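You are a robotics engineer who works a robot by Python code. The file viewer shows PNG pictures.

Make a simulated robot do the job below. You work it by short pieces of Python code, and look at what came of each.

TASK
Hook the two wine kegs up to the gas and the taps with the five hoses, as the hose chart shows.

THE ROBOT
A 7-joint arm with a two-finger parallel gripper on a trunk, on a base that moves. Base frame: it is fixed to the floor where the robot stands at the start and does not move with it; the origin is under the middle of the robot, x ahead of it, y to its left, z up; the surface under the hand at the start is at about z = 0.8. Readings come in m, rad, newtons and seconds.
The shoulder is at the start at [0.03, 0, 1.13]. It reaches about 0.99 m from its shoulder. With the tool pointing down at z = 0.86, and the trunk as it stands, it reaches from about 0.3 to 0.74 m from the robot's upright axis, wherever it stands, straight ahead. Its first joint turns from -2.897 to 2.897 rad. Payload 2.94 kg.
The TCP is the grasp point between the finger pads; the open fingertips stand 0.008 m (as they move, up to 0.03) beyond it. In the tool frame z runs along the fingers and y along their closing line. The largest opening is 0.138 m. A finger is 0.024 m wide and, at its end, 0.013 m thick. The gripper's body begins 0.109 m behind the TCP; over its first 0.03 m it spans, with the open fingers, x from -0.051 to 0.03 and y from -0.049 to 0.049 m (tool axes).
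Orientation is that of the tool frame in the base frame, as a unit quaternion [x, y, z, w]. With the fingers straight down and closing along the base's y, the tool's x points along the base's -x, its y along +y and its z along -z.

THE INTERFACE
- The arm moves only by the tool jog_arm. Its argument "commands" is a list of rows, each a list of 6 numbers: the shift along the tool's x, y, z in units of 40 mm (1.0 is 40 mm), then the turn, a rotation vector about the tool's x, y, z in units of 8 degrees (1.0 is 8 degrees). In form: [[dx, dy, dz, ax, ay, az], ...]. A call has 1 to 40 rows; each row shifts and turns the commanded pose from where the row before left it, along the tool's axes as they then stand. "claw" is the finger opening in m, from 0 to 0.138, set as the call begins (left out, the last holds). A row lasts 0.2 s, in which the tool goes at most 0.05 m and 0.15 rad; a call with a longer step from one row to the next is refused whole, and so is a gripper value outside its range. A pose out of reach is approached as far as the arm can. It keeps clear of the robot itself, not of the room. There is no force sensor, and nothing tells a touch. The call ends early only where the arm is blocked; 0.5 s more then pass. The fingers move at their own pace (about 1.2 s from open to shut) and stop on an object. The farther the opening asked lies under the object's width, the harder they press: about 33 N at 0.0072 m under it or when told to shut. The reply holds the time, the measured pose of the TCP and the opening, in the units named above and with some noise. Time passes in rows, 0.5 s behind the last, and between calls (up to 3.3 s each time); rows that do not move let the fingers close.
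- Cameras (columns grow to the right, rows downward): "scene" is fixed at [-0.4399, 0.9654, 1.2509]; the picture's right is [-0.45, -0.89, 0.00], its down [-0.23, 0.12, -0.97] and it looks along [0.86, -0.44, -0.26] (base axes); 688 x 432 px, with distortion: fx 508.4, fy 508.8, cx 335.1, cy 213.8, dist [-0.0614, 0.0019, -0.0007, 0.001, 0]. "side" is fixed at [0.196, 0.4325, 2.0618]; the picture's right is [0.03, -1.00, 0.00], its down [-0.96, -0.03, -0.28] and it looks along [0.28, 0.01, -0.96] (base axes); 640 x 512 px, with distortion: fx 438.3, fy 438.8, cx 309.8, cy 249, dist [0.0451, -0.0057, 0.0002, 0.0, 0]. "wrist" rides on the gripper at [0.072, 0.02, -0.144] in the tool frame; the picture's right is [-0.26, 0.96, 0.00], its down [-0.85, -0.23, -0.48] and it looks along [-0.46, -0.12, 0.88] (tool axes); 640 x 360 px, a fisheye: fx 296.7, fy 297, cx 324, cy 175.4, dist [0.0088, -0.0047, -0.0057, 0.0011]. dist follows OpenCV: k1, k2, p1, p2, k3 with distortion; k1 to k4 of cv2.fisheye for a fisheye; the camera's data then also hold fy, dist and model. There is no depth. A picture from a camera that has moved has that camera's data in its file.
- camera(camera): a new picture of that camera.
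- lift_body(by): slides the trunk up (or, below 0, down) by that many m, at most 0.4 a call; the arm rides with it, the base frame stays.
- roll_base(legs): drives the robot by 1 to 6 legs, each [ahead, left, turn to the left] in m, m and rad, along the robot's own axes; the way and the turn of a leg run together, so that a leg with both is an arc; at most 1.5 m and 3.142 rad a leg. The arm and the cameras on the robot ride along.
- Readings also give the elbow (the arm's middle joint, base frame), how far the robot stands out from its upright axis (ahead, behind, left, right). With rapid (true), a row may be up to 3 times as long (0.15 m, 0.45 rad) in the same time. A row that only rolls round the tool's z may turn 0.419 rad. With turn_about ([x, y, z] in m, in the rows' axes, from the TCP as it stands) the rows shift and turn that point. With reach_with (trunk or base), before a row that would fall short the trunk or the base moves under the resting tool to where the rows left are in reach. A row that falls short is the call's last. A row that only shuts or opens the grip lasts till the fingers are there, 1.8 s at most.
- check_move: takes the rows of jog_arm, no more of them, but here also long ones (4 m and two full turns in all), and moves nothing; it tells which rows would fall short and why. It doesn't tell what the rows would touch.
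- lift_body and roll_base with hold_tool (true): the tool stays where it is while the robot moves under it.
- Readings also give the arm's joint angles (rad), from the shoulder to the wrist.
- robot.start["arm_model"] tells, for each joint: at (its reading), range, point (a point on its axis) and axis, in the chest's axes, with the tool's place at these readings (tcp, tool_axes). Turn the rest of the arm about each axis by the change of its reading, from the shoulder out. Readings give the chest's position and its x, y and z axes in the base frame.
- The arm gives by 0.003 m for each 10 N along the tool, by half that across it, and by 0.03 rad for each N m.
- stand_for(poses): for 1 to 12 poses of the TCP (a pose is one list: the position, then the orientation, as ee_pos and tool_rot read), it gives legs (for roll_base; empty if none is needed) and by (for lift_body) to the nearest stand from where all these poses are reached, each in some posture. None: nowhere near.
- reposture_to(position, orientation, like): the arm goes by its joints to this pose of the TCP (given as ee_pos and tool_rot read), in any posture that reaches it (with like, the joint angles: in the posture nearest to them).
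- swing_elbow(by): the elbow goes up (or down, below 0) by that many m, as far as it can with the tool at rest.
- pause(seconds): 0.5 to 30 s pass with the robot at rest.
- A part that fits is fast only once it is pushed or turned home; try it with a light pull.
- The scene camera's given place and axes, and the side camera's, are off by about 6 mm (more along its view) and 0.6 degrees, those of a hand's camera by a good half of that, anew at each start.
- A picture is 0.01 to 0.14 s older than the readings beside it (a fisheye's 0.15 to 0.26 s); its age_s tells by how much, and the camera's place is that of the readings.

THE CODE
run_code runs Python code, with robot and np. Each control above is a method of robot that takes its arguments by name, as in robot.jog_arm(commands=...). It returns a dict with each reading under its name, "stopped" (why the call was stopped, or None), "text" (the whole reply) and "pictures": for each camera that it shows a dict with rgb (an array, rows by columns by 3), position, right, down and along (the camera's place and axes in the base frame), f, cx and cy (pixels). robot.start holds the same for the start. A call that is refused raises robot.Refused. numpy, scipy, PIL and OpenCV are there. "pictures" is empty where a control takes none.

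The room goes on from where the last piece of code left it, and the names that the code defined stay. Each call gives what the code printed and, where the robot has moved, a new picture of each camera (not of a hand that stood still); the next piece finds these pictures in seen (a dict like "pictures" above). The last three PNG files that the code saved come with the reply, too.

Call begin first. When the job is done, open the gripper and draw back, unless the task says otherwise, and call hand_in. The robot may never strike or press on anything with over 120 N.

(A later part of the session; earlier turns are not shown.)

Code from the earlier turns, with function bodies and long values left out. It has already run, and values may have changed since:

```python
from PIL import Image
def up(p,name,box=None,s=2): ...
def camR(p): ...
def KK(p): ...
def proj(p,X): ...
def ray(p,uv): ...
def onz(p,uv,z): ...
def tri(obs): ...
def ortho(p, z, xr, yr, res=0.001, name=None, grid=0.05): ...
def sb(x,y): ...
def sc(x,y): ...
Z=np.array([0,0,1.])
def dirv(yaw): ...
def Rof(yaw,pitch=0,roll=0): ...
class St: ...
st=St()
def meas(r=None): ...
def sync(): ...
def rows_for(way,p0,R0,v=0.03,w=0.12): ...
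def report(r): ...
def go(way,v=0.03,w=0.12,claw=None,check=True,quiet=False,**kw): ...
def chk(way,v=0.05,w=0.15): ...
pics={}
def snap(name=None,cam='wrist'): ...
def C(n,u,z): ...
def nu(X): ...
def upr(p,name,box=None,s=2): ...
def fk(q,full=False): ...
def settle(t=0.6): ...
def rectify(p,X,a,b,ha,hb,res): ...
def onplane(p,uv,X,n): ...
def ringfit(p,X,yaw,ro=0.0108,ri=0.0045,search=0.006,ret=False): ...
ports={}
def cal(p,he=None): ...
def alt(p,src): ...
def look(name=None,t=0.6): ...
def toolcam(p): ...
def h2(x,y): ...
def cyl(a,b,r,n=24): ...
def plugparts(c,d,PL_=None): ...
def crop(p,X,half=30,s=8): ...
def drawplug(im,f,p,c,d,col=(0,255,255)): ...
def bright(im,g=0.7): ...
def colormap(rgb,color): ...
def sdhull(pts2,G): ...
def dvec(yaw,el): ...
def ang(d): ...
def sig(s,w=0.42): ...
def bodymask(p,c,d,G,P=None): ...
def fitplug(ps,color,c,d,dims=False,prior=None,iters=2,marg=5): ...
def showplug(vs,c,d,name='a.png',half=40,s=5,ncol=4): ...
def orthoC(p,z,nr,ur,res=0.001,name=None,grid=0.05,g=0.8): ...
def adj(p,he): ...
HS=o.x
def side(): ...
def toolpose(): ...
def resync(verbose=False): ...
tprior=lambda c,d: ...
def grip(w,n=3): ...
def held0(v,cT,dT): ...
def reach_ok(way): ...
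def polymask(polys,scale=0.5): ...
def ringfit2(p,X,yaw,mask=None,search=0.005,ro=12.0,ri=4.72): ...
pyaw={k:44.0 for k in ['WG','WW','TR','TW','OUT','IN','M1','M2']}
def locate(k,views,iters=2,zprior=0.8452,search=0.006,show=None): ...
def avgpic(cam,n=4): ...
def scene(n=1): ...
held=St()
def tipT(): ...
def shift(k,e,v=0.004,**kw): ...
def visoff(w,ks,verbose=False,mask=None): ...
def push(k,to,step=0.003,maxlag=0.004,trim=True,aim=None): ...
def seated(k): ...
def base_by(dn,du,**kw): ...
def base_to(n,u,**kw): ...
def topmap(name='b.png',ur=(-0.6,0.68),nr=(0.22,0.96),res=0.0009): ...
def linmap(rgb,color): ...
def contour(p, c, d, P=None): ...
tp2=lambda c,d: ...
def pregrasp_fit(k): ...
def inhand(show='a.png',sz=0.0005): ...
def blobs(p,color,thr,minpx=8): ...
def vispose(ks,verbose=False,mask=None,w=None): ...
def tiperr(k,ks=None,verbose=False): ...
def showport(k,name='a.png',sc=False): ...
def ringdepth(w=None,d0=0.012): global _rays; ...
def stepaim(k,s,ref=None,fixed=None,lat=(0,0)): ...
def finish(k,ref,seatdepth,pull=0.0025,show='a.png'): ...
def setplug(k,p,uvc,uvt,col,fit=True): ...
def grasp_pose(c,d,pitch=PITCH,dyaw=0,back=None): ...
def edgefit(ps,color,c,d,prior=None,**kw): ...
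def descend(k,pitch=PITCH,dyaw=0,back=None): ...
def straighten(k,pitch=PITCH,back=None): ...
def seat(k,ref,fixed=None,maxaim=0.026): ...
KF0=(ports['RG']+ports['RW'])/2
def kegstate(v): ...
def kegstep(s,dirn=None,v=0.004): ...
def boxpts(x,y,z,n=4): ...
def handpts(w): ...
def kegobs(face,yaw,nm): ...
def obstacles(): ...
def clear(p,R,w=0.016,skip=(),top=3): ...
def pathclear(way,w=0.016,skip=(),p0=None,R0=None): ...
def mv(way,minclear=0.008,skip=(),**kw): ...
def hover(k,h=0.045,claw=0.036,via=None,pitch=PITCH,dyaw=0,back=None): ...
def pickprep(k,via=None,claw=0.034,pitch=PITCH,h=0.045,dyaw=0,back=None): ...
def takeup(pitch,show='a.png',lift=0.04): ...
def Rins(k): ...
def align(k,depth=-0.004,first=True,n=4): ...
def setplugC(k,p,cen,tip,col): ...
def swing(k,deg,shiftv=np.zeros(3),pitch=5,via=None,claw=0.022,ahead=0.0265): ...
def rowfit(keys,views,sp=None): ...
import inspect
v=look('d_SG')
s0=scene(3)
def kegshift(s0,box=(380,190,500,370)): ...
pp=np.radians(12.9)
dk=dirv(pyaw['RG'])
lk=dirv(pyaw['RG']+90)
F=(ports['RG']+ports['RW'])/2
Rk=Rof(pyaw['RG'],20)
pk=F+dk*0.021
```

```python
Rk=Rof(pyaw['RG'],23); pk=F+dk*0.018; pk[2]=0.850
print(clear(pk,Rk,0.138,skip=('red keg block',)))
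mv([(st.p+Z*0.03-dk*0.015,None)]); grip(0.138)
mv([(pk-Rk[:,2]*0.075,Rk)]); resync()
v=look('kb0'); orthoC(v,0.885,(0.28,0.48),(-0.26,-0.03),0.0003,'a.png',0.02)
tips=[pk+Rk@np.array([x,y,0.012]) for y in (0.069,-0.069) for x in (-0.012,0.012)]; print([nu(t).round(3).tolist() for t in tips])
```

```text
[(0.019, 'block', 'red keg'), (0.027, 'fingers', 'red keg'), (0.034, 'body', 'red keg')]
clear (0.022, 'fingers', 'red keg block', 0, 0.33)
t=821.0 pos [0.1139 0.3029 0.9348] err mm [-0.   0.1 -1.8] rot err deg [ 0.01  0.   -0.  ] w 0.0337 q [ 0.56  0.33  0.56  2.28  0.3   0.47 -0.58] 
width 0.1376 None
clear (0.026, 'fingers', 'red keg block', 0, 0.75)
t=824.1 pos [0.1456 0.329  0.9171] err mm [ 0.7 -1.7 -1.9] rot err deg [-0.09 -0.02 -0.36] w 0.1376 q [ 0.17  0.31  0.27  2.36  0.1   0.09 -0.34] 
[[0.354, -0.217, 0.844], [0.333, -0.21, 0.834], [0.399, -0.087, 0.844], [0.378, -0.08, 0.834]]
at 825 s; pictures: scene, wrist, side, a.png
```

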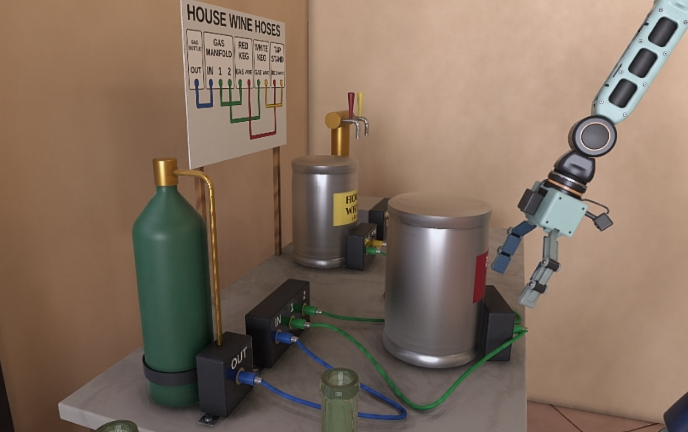

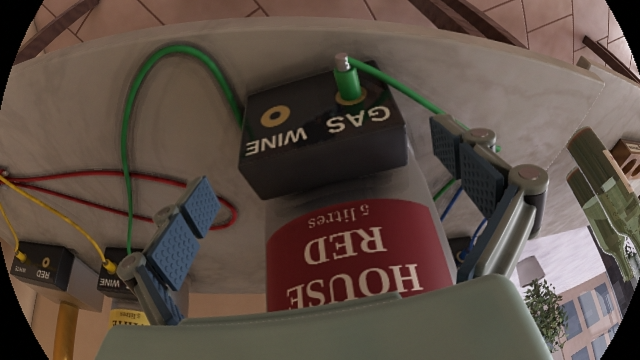

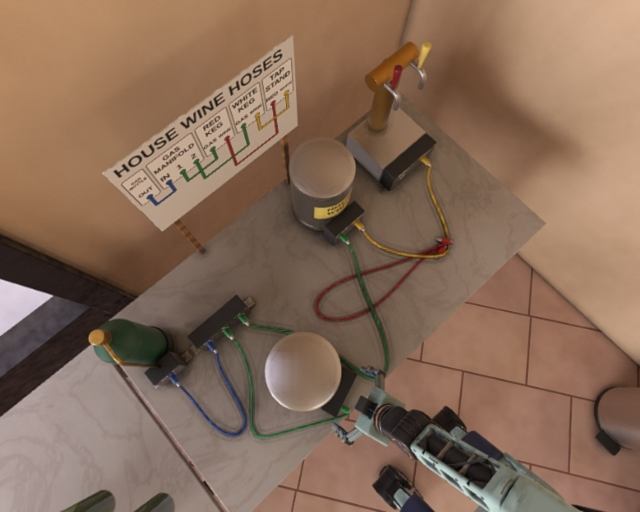

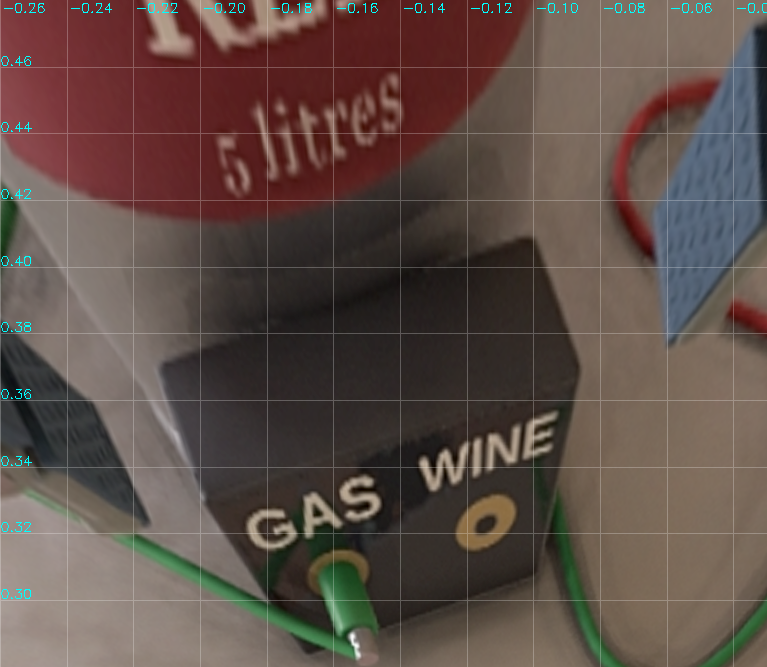

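```python
pk[2]=0.862; pk=pk+dk*0.002
print(clear(pk,Rk,0.138,skip=('red keg block',)))
go((pk,Rk),v=0.01); grip(0.10)
def rwstate():
    v=look(); pt,Rt=v['tool']; g=pt+Rt@rwT[0] if rwT else ports['RW']
    r=ringfit2(v,g,pyaw['RW'],None,0.008); X=onz(v,r['uv'],0.8452); rwT[:]=[Rt.T@(X-pt)]
    f=X+lk*0.03; lag=meas()[0]-st.p
    print('face',nu(f),'short by %.1f, left %.1f'%((KF0-f)@dk*1e3,-(KF0-f)@lk*1e3),'lag',np.round([lag@dk*1e3,lag@lk*1e3,lag[2]*1e3],1),'in tool',np.round(rwT[0]*1e3,1),st.last['gripper_width'],'tool yaw %.1f'%ang(-meas()[1][:,0])[0]); return f
rwT=[]; rwstate()
for s in (0.006,0.006,0.006,0.006):
    go((st.p+dk*s,None),v=0.003,quiet=True); rwstate()
```

```text
[(0.017, 'block', 'red keg'), (0.025, 'fingers', 'red keg'), (0.032, 'body', 'red keg')]
t=827.0 pos [0.1577 0.3616 0.8624] err mm [-1.3  3.   0.4] rot err deg [-0.11  0.02  0.33] w 0.1376 q [ 0.06  0.52  0.19  2.26  0.09 -0.02 -0.32] 
width 0.1197 None
face [ 0.3463 -0.141   0.8452] short by 106.0, left -0.7 lag [0.4 1.2 1.1] in tool [ 26.5 -30.6   9. ] 0.1197 tool yaw 62.9
face [ 0.3422 -0.1408  0.8452] short by 109.9, left 0.4 lag [-3.6  0.5 -0.8] in tool [ 27.5 -29.6   5.6] 0.1199 tool yaw 63.0
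face [ 0.3468 -0.1406  0.8452] short by 105.6, left -1.2 lag [-9.6 -0.1 -1. ] in tool [ 27.2 -30.7   7.7] 0.1199 tool yaw 63.1
face [ 0.3458 -0.1426  0.8452] short by 105.9, left 0.9 lag [-10.6   1.   -1.7] in tool [ 29.5 -29.6   2.7] 0.1199 tool yaw 62.8
face [ 0.3519 -0.1448  0.8452] short by 99.4, left 1.0 lag [-9.5  1.  -2.4] in tool [ 30.6 -30.    2.3] 0.1199 tool yaw 63.0
at 835 s; pictures: scene, wrist, side
```

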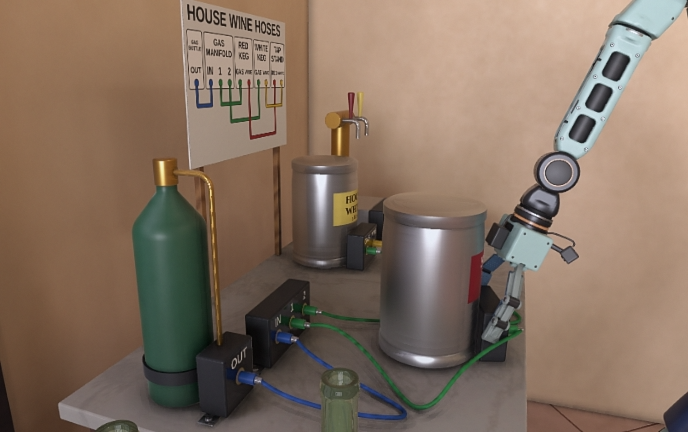

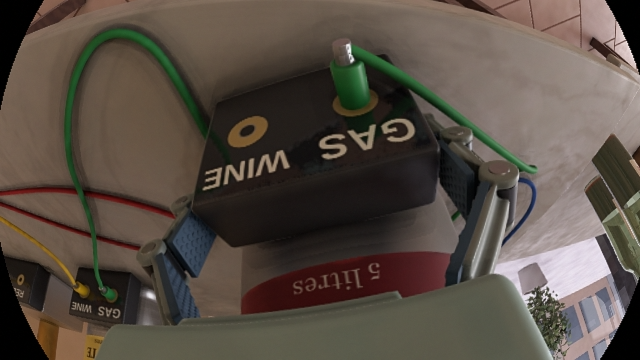

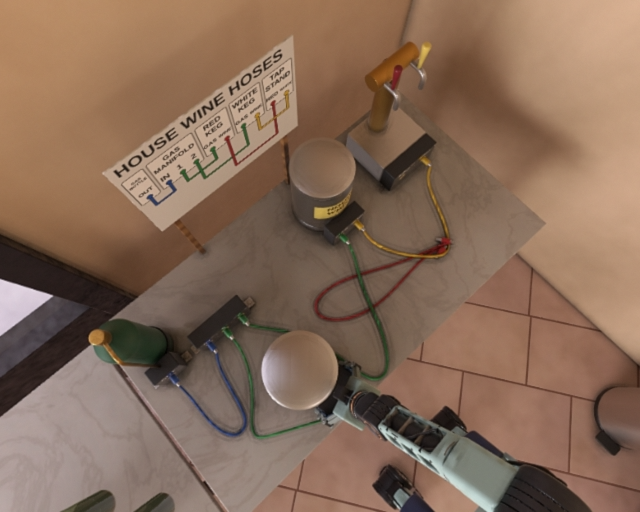

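```python
def setkeg(f): ports['RG']=f+lk*0.03; ports['RW']=f-lk*0.03
for i in range(4):
    go((st.p+dk*0.008,None),v=0.003,quiet=True); f=rwstate(); setkeg(f); cl=clear(*meas(),0.12,skip=('red keg block',),top=1); print(cl, 'pitch %.1f'%np.degrees(np.arcsin(meas()[1][:,2]@dk)))
    if cl[0][0]<0.006: break
up(scene(2),'a.png',(400,190,600,400),4)
```

```text
face [ 0.3567 -0.146   0.8452] short by 94.5, left 0.6 lag [-8.6  1.4 -3.8] in tool [ 32.3 -30.1   0.7] 0.1199 tool yaw 63.0
[(0.004, 'block', 'red keg')] pitch 21.8
at 836 s; pictures: scene, wrist, side, a.png
```

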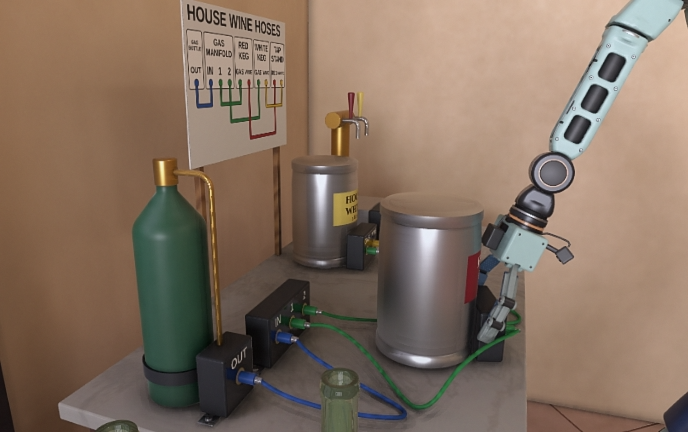

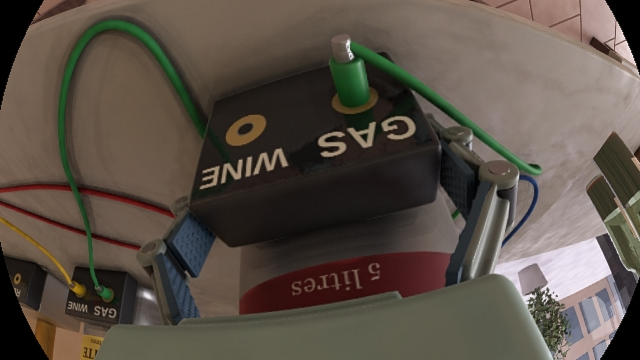

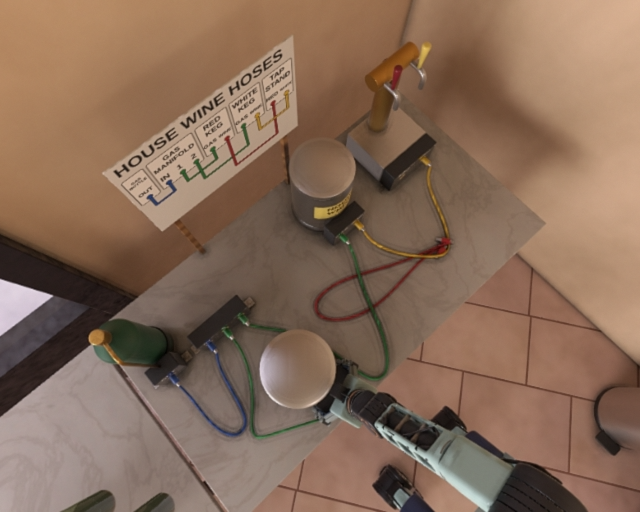

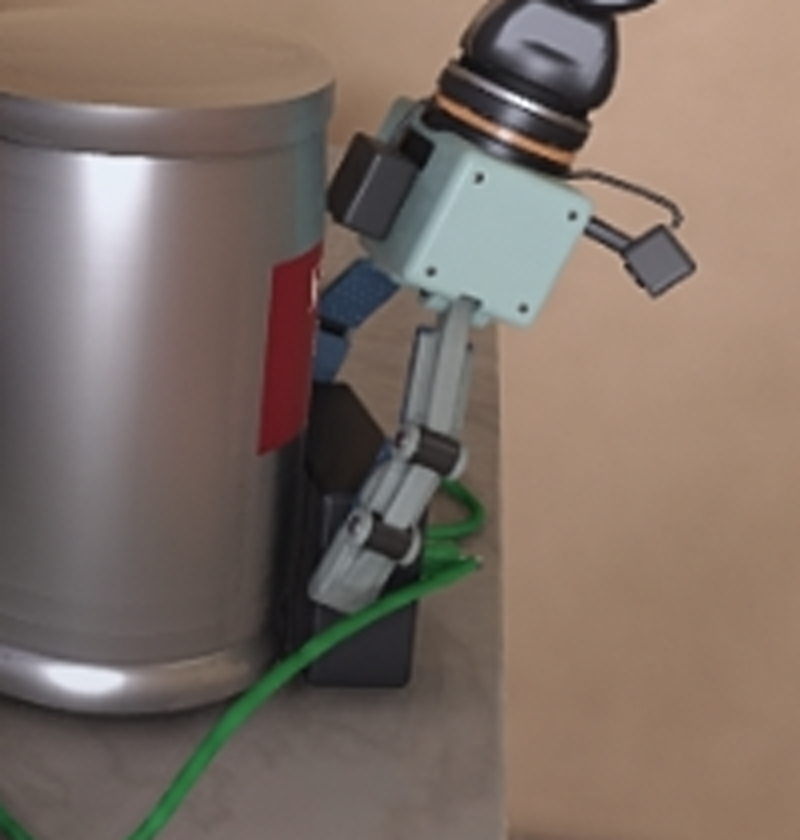

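```python
go((st.p-dk*0.009,None),v=0.004,quiet=True); grip(0.138)
go([(st.p-dk*0.008,None),(st.p-dk*0.012-st.R[:,2]*0.07,None)],v=0.012); resync()
v=look('kb1'); r=ringfit2(v,ports['RW'],pyaw['RW'],None,0.008); X=onz(v,r['uv'],0.8452); setkeg(X+lk*0.03); F=X+lk*0.03; print(nu(F),(KF0-F)@dk,(KF0-F)@lk)
Rp=Rof(pyaw['RG'],35); corner=np.array([-0.012,0,0.021])
pp_=F-dk*0.012; pp_[2]=0.872; pp_=pp_-Rp@corner
print(clear(pp_,Rp,0.09))
mv([(st.p-dk*0.03,Rp)],minclear=0.005); grip(0.09); mv([(pp_+Z*0.02-dk*0.01,Rp),(pp_,Rp)],v=0.01,minclear=0.004)
up(scene(2),'a.png',(420,200,620,400),4)
```

```text
width 0.1376 None
t=840.7 pos [0.1515 0.348  0.9257] err mm [-0.1  4.  -0.7] rot err deg [0.17 0.06 0.16] w 0.1376 q [ 0.13  0.32  0.25  2.3   0.1   0.14 -0.33] 
[ 0.357  -0.1465  0.8452] 0.09405255338478187 -0.0009284637004927628
[(0.017, 'fingers', 'red keg block'), (0.061, 'fingers', 'red keg'), (0.098, 'block', 'red keg')]
clear (0.033, 'fingers', 'red keg block', 0, 0.33)
t=842.6 pos [0.1383 0.32   0.9274] err mm [ 0.1 -1.2  1.1] rot err deg [ 0.14 -0.3   0.02] w 0.1376 q [ 0.61  0.32  0.68  2.55  0.05 -0.26 -0.39] 
width 0.0895 None
would fall short: row 1 (row 1: joint 4 at its end (1 is at the shoulder); short by 0.009 m and 0.0 rad; another posture of the arm reaches the last pose; with reach_with the robot looks for a place from which the rows are in reach)
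Traceback (most recent call last):
  File "code125", line 7, in <module>
    mv([(st.p-dk*0.03,Rp)],minclear=0.005); grip(0.09); mv([(pp_+Z*0.02-dk*0.01,Rp),(pp_,Rp)],v=0.01,minclear=0.004)
                                                        ~~^^^^^^^^^^^^^^^^^^^^^^^^^^^^^^^^^^^^^^^^^^^^^^^^^^^^^^^^^^
  File "code65", line 43, in mv
    if not reach_ok(way): raise RuntimeError('out of reach')
                          ^^^^^^^^^^^^^^^^^^^^^^^^^^^^^^^^^^
RuntimeError: out of reach
at 844 s; pictures: scene, wrist, side
```

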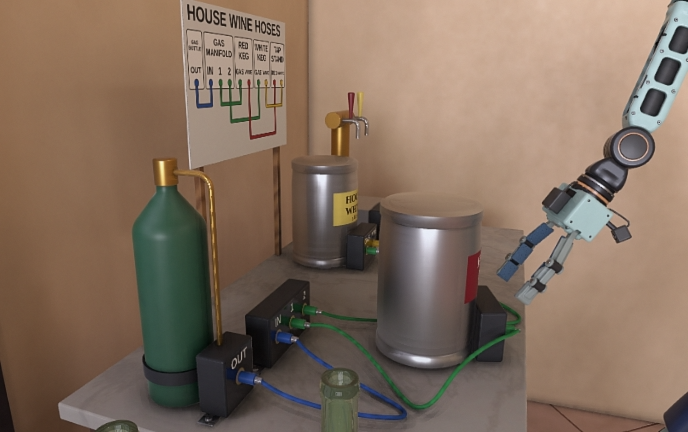

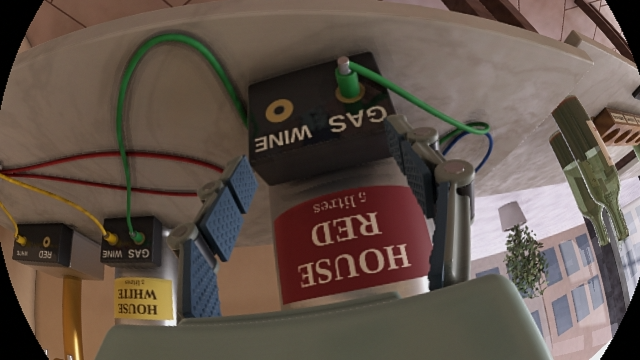

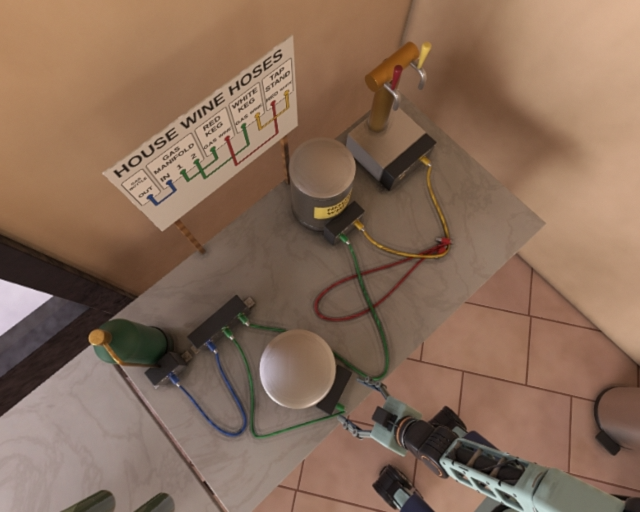

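```python
base_to(-0.175,0.04,hold_tool=True)
v=look('kb2'); r=ringfit2(v,ports['RW'],pyaw['RW'],None,0.008); X=onz(v,r['uv'],0.8452); setkeg(X+lk*0.03); F=X+lk*0.03; print(nu(F))
pp_=F-dk*0.012; pp_[2]=0.872; pp_=pp_-Rp@corner
mv([(pp_+Z*0.02-dk*0.01,Rp),(pp_,Rp)],v=0.01,minclear=0.004)
up(scene(2),'a.png',(420,200,620,400),4)
```

```text
heading 45.0 chest [-0.1761  0.0404  1.1297] tool [ 0.3203 -0.13    0.9276]
[ 0.3553 -0.1465  0.8452]
clear (0.017, 'fingers', 'red keg block', 1, 1.0)
t=850.8 pos [0.1386 0.3212 0.8833] err mm [ 0.1 -0.8  1. ] rot err deg [ 0.05 -0.35 -0.01] w 0.0895 q [-0.05  0.54  0.34  2.32  0.49 -0.35 -0.54]
at 851 s; pictures: scene, wrist, side, a.png
```

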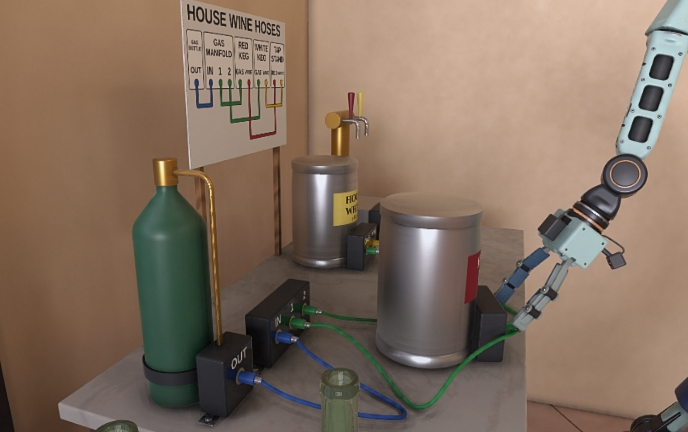

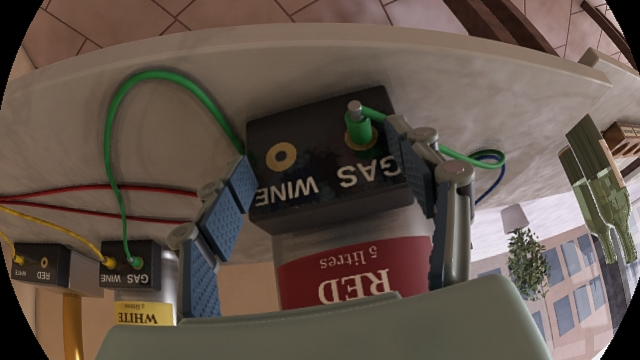

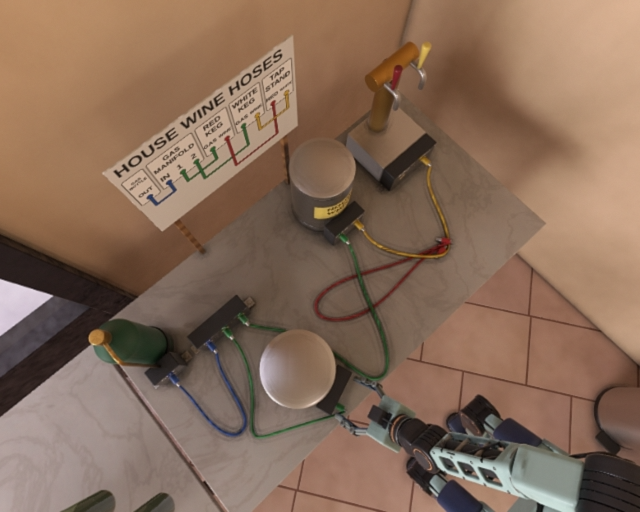

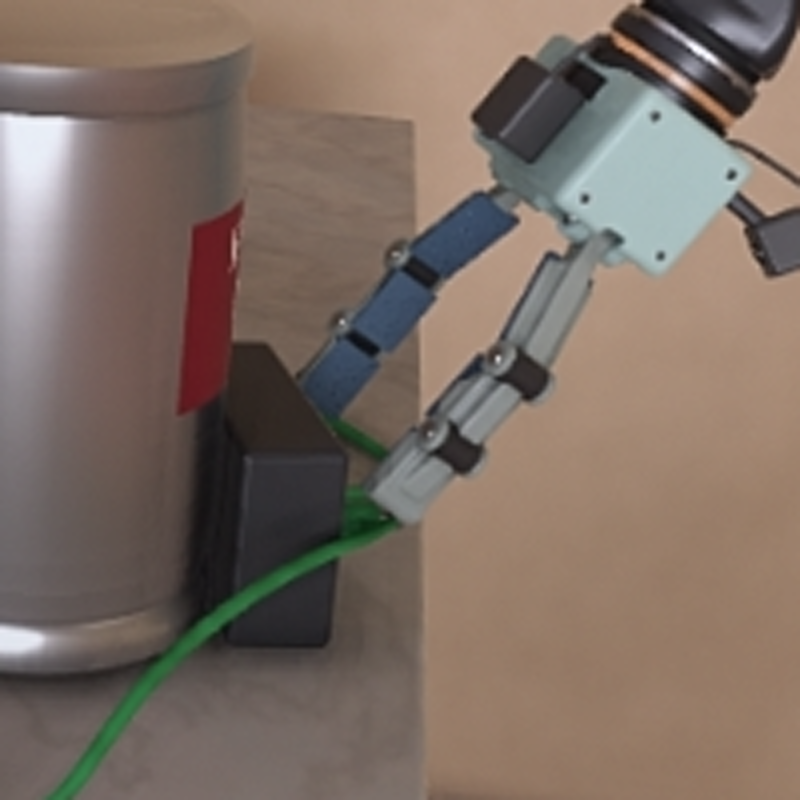

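```python
rwT=[]
def rw2(guess):
    v=look(); r=ringfit2(v,guess-lk*0.03,pyaw['RW'],None,0.009); X=onz(v,r['uv'],0.8452); f=X+lk*0.03; pm,Rm=meas(); lag=pm-st.p
    cor=pm+Rm@corner
    print('face',nu(f),'short by %.1f, left %.1f'%((KF0-f)@dk*1e3,-(KF0-f)@lk*1e3),'lag',np.round([lag@dk*1e3,lag@lk*1e3,lag[2]*1e3],1),'corner vs face',np.round([(cor-f)@dk*1e3,(cor-f)@lk*1e3],1),'z %.4f'%cor[2],st.last['gripper_width']); setkeg(f); return f
f=F
for s in (0.011,0.006,0.006,0.008,0.008):
    go((st.p+dk*s,None),v=0.003,quiet=True); g=meas()[0]+meas()[1]@corner; f=rw2(f+dk*max(0,(g-f)@dk))
up(scene(2),'a.png',(420,200,620,400),4)
```

```text
face [ 0.355  -0.1459  0.8452] short by 96.2, left 1.0 lag [-2.5  0.5 -0.7] corner vs face [-2.9  0.8] z 0.8713 0.0895
face [ 0.3571 -0.1459  0.8452] short by 94.1, left 0.3 lag [-8.2  0.7 -0.6] corner vs face [-4.7  1.7] z 0.8712 0.0903
face [ 0.3599 -0.1473  0.8452] short by 91.1, left 0.7 lag [-10.2   0.8   0.2] corner vs face [-3.9  1.5] z 0.8719 0.0908
face [ 0.3687 -0.1508  0.8452] short by 81.6, left 1.2 lag [-10.    1.3  -0.5] corner vs face [-5.2  1.6] z 0.8711 0.0909
face [ 0.3723 -0.1531  0.8452] short by 77.4, left 2.2 lag [-11.    1.3   1.3] corner vs face [-2.4  0.7] z 0.8728 0.0909
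at 858 s; pictures: scene, wrist, side, a.png
```

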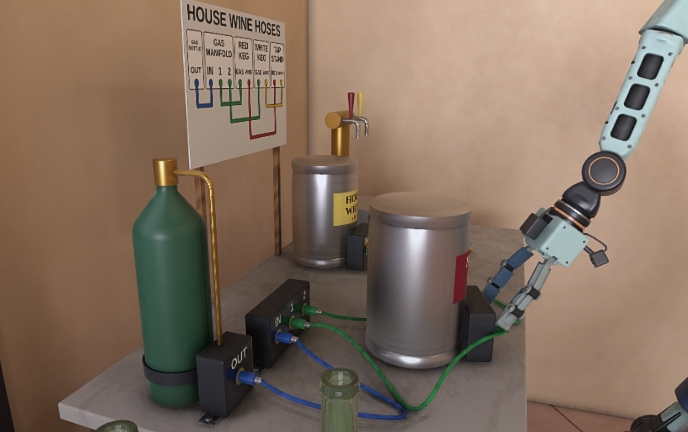

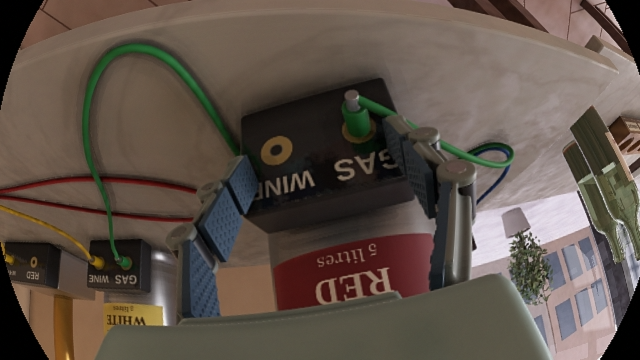

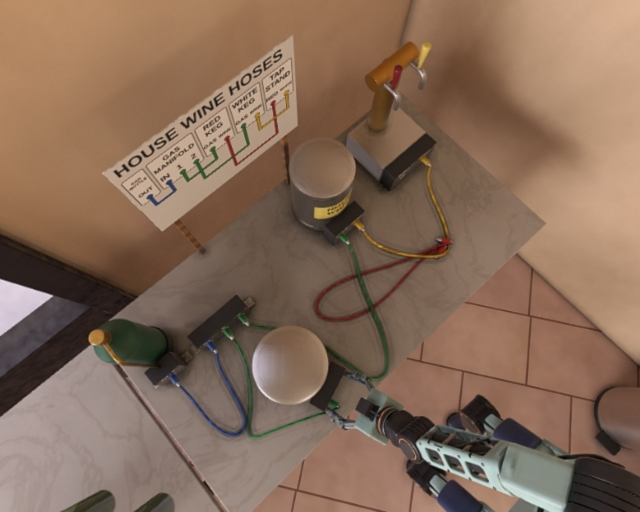

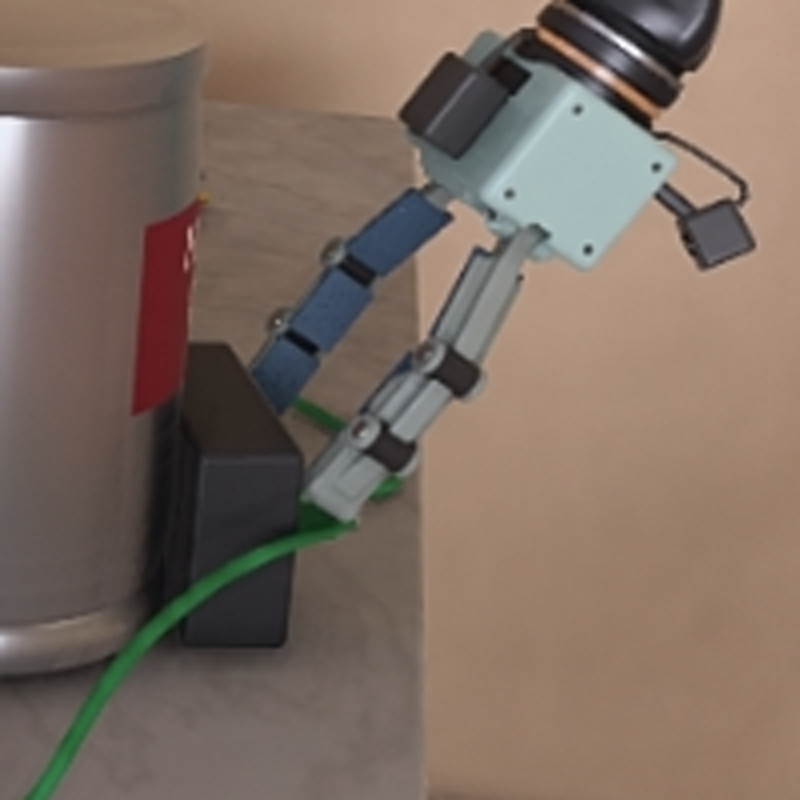

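```python
for s in (0.011,0.011,0.011):
    go((st.p+dk*s,None),v=0.003,quiet=True); f=rw2(f+dk*s)
    if abs((meas()[0]-st.p)@dk)>0.014: print('lag'); break
up(scene(2),'a.png',(240,270,440,430),5); topmap('b.png',(-0.5,0.1),(0.26,0.8),0.0007)
```

```text
face [ 0.3858 -0.1565  0.8452] short by 63.6, left 1.0 lag [-9.6  1.3 -0.5] corner vs face [-3.9  1.9] z 0.8710 0.0909
face [ 0.396  -0.1597  0.8452] short by 52.9, left 0.8 lag [-10.3   1.8   0.8] corner vs face [-4.2  2.5] z 0.8724 0.0909
face [ 0.4047 -0.1649  0.8452] short by 43.0, left 2.8 lag [-10.1   3.    0.1] corner vs face [-3.   1.6] z 0.8716 0.0909
at 864 s; pictures: scene, wrist, side, a.png, b.png
```

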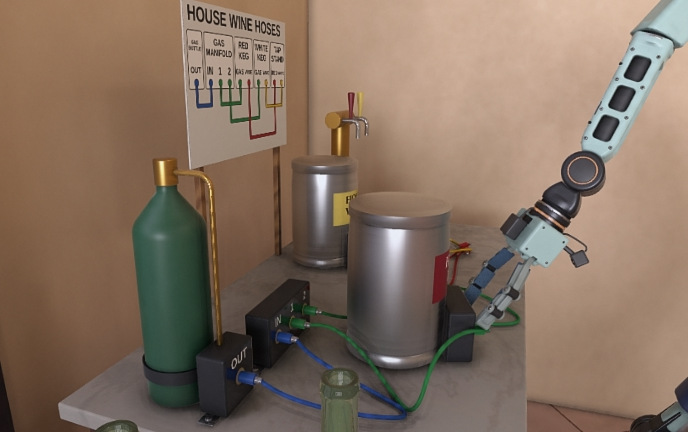

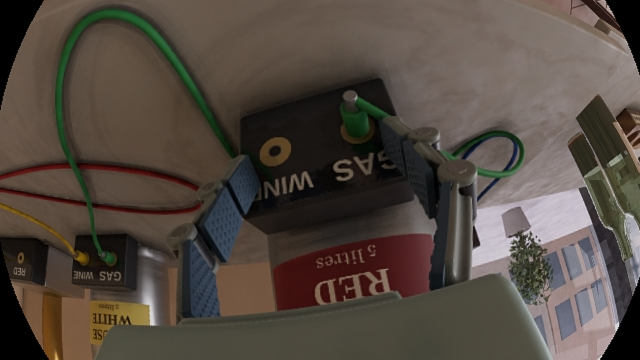

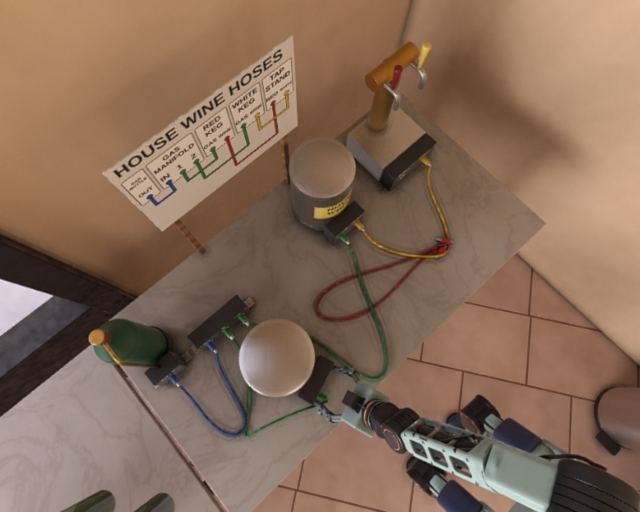

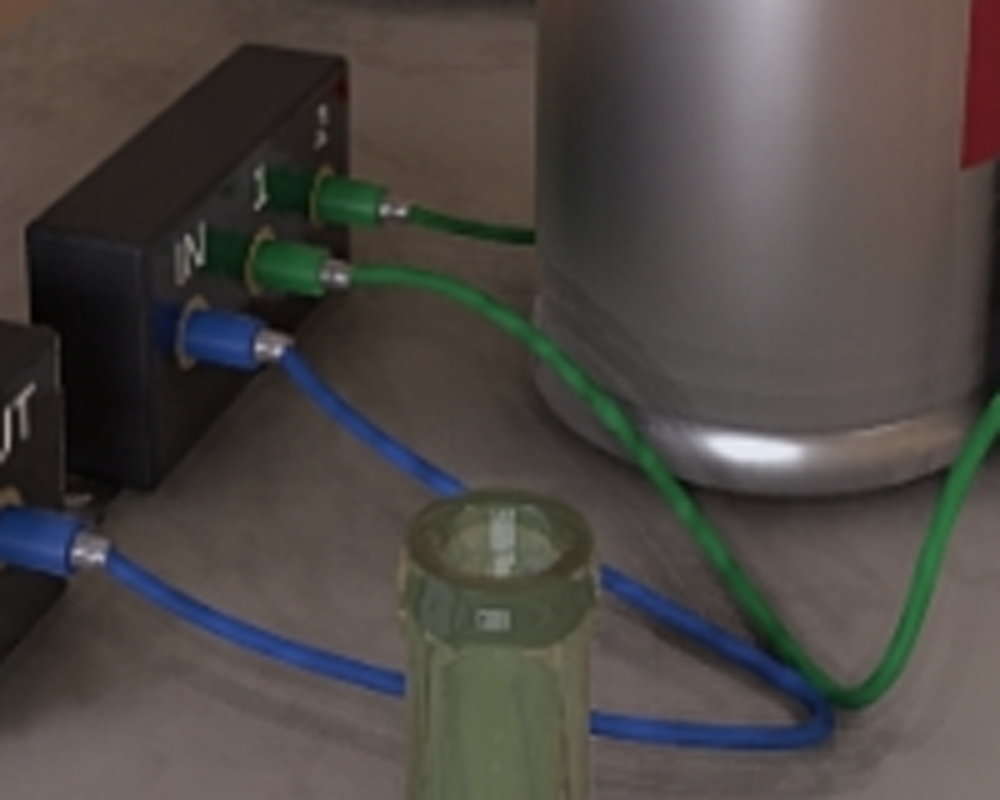

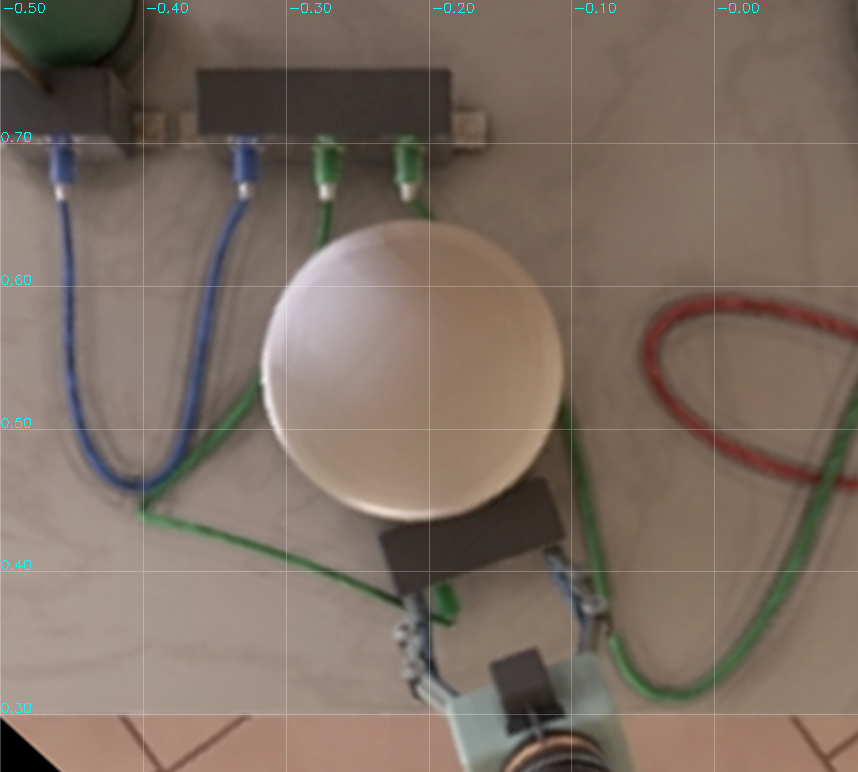

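```python
for s in (0.009,0.009):
    go((st.p+dk*s,None),v=0.003,quiet=True); f=rw2(f+dk*s)
    if abs((meas()[0]-st.p)@dk)>0.014: print('lag'); break
go([(st.p-dk*0.02,None)],v=0.005,quiet=True); go([(st.p-dk*0.01+Z*0.04,None)],v=0.01,quiet=True); resync(); look('kb3')
s_now=adj(avgpic('side',2),HS); s_st=adj(robot.start['pictures']['side'],HS)
a=orthoC(s_st,1.052,(0.42,0.68),(-0.35,-0.07),0.0005,'a.png',0.02); b=orthoC(s_now,1.052,(0.42,0.68),(-0.35,-0.07),0.0005,'b.png',0.02)
Image.fromarray(np.hstack([np.array(Image.open('a.png')),np.array(Image.open('b.png'))])).save('a.png'); up(scene(2),'b.png',(240,270,440,430),5)
```

```text
face [ 0.415  -0.1677  0.8452] short by 32.3, left 2.0 lag [-10.1   1.4  -0.1] corner vs face [-4.6  0.9] z 0.8715 0.0908
face [ 0.4253 -0.1703  0.8452] short by 21.7, left 1.1 lag [-9.2  2.7 -0.4] corner vs face [-5.3  3.2] z 0.8711 0.0908
at 871 s; pictures: scene, wrist, side, a.png, b.png
```

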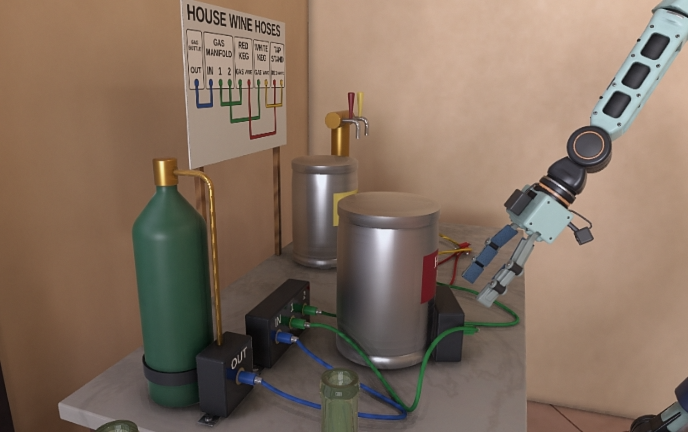

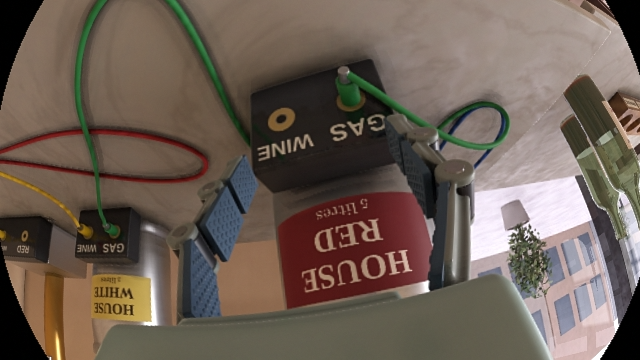

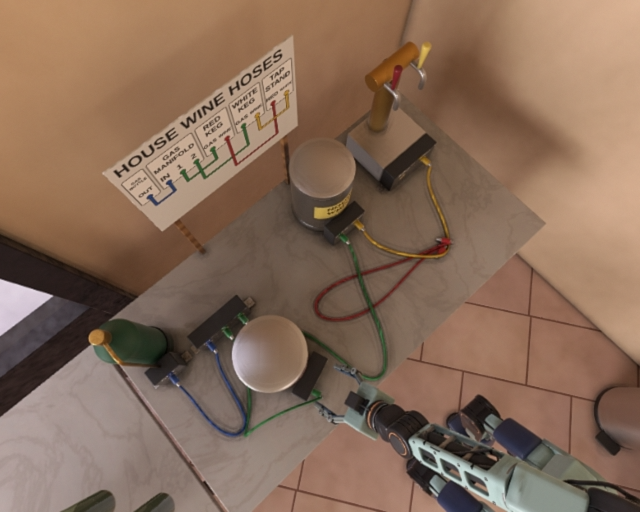

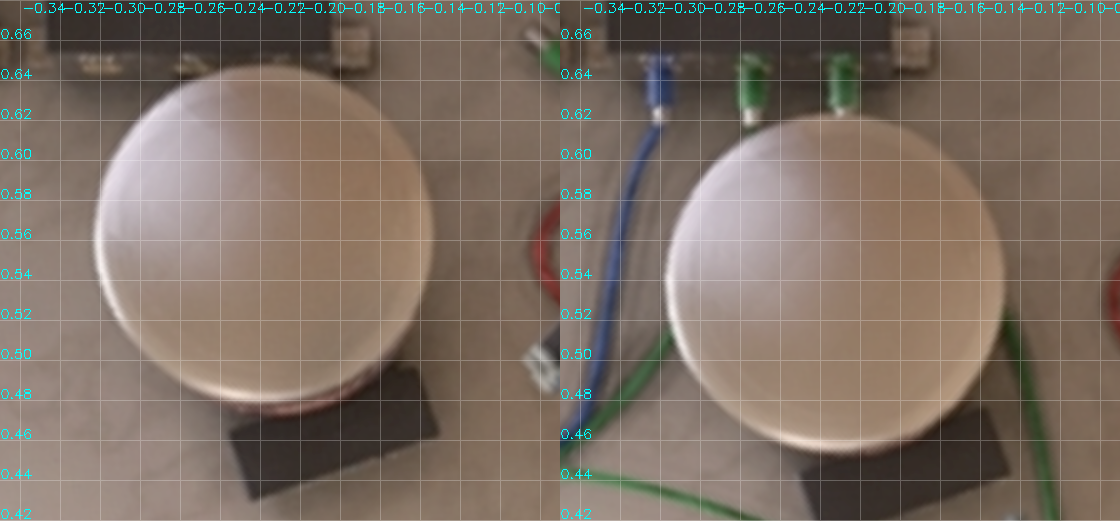

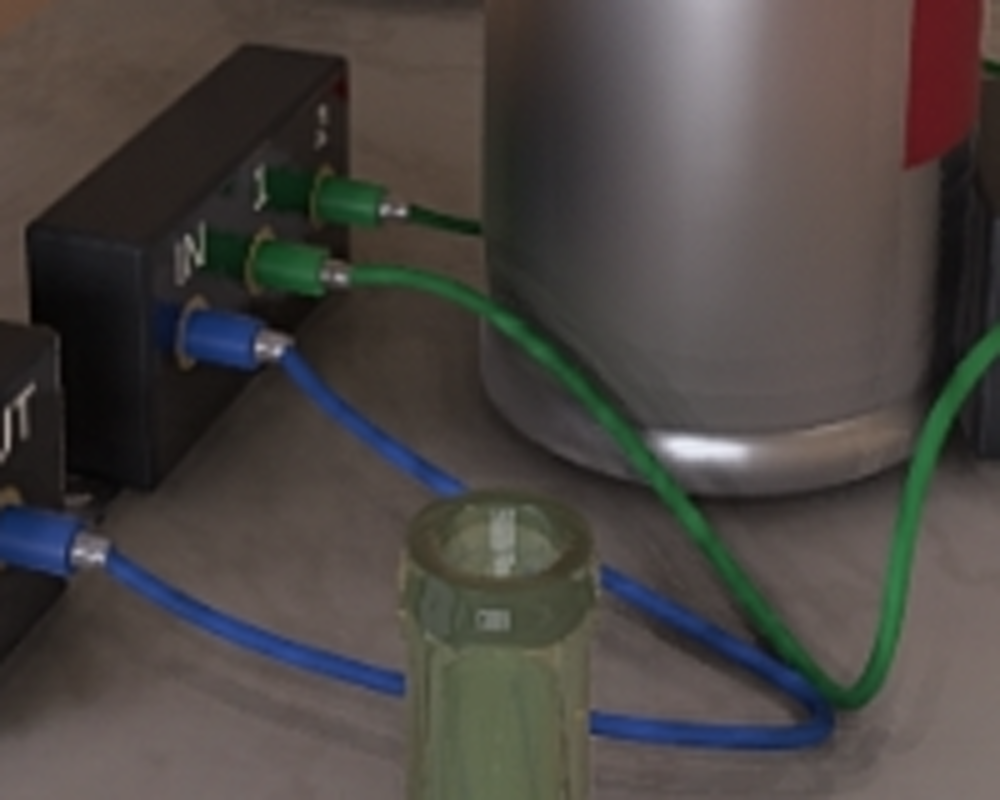

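```python
mv([(st.p-dk*0.01+Z*0.03,Rof(60,25)),(C(0.37,-0.02,0.97),Rof(50,13)),(C(0.39,0.12,0.96),Rof(44,10))],claw=0.034)
base_to(-0.08,0.26)
mv([(C(0.475,0.39,0.91),Rof(44,5))]); resync(); v=look('rd1'); orthoC(v,0.8083,(0.38,0.56),(0.24,0.48),0.00025,'a.png',0.02)
topmap('b.png',(-0.3,0.66),(0.26,0.8),0.0009)
```

```text
clear (0.054, 'fingers', 'red keg block', 0, 0.33)
t=873.4 pos [0.3611 0.1877 0.9586] err mm [-2.8  3.1 -1.4] rot err deg [0.4  0.25 0.37] w 0.0338 q [-0.32  0.61 -0.66  1.75  0.58  0.79 -0.6 ] 
heading 44.7 chest [-0.0792  0.2664  1.1297] tool [0.4886 0.3415 0.9588]
clear (0.191, 'fingers', 'white keg block', 0, 0.2)
t=878.8 pos [0.6139 0.05   0.9103] err mm [1.3 0.6 0.3] rot err deg [-0.06  0.03  0.09] w 0.0338 q [-0.19  0.72 -0.62  1.7   0.59  0.81 -0.68]
at 880 s; pictures: scene, wrist, side, a.png, b.png
```

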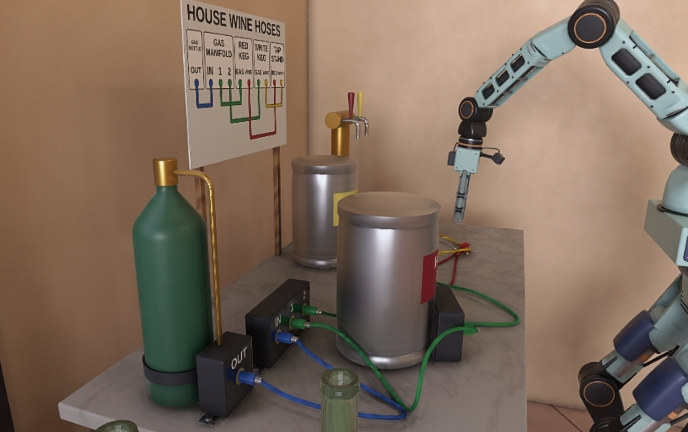

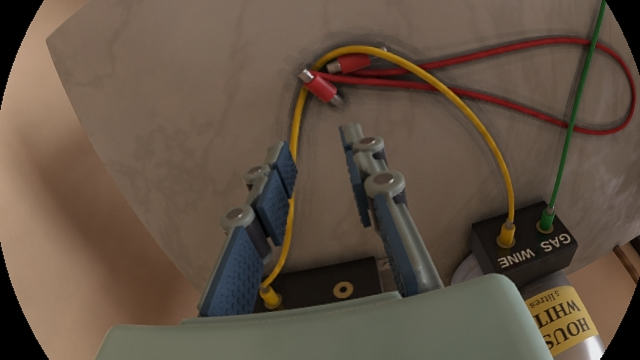

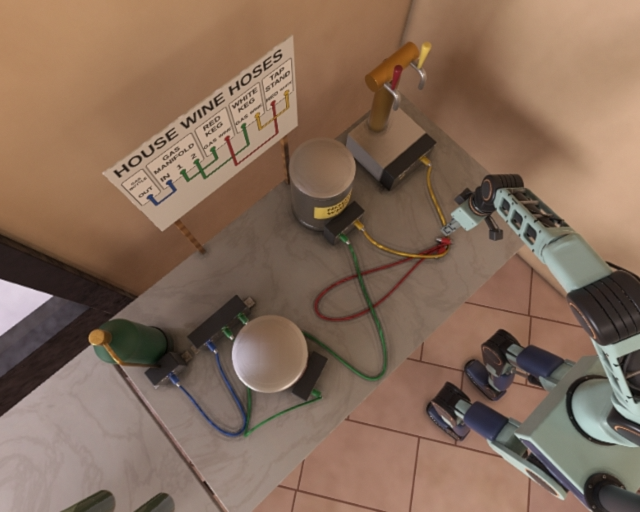

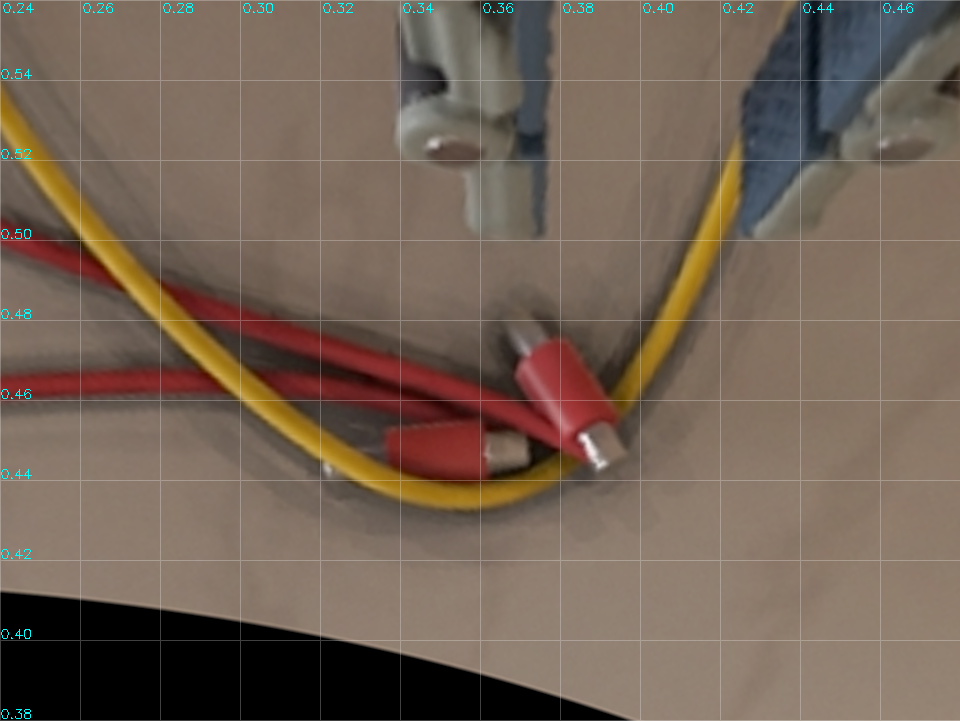

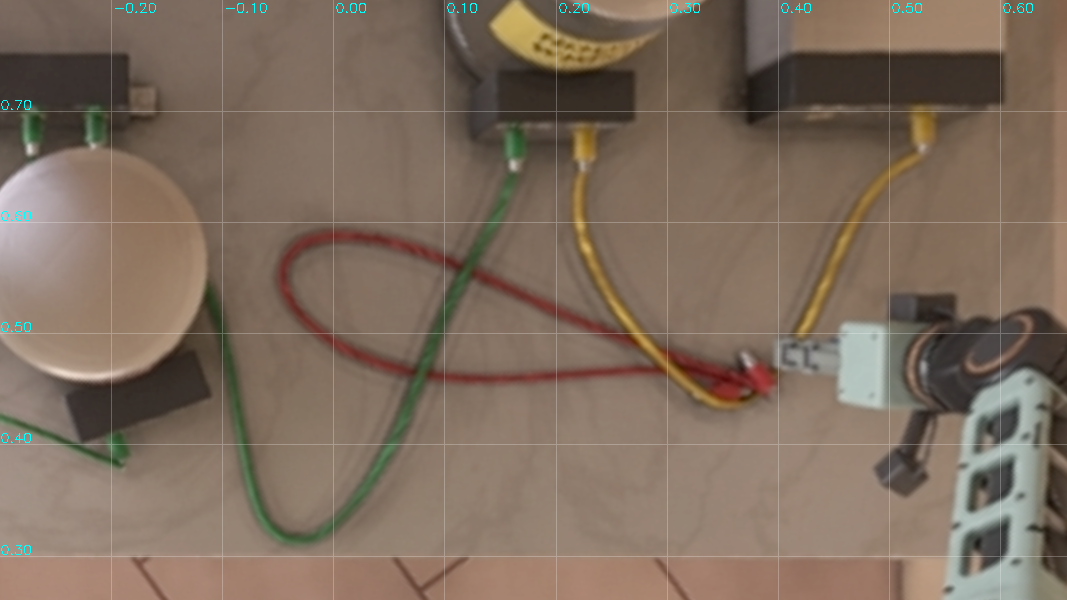

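```python
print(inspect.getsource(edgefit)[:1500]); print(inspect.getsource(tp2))
mv([(C(0.487,0.364,0.872),Rof(79,5))],claw=0.019); resync(); v2=look('rd2')
c,d,P,e=edgefit([pics['rd1'],v2],'red',C(0.463,0.381,0.812),dvec(79,-15),prior=lambda c,d:[(c[2]-0.812)/0.003,(ang(d)[1]+15)/10],rng=(6,4,3,2,1.5)); print(nu(c),ang(d),e, 'nose',nu(c+d*0.02))
showplug([pics['rd1'],v2],c,d,'a.png',50,6); orthoC(v2,0.806,(0.42,0.53),(0.31,0.43),0.00015,'b.png',0.01)
```

```text
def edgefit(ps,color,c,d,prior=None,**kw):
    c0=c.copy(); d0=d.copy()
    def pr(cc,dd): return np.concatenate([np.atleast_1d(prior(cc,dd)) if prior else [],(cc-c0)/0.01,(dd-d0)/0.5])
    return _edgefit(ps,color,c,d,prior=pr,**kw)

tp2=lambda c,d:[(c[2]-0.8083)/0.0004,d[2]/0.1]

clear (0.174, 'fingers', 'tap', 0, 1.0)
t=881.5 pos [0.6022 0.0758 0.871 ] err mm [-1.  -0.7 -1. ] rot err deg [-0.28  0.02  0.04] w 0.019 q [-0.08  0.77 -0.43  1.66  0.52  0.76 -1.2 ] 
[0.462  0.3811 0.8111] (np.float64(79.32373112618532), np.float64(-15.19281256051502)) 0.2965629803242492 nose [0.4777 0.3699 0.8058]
at 883 s; pictures: scene, wrist, side, a.png, b.png
```

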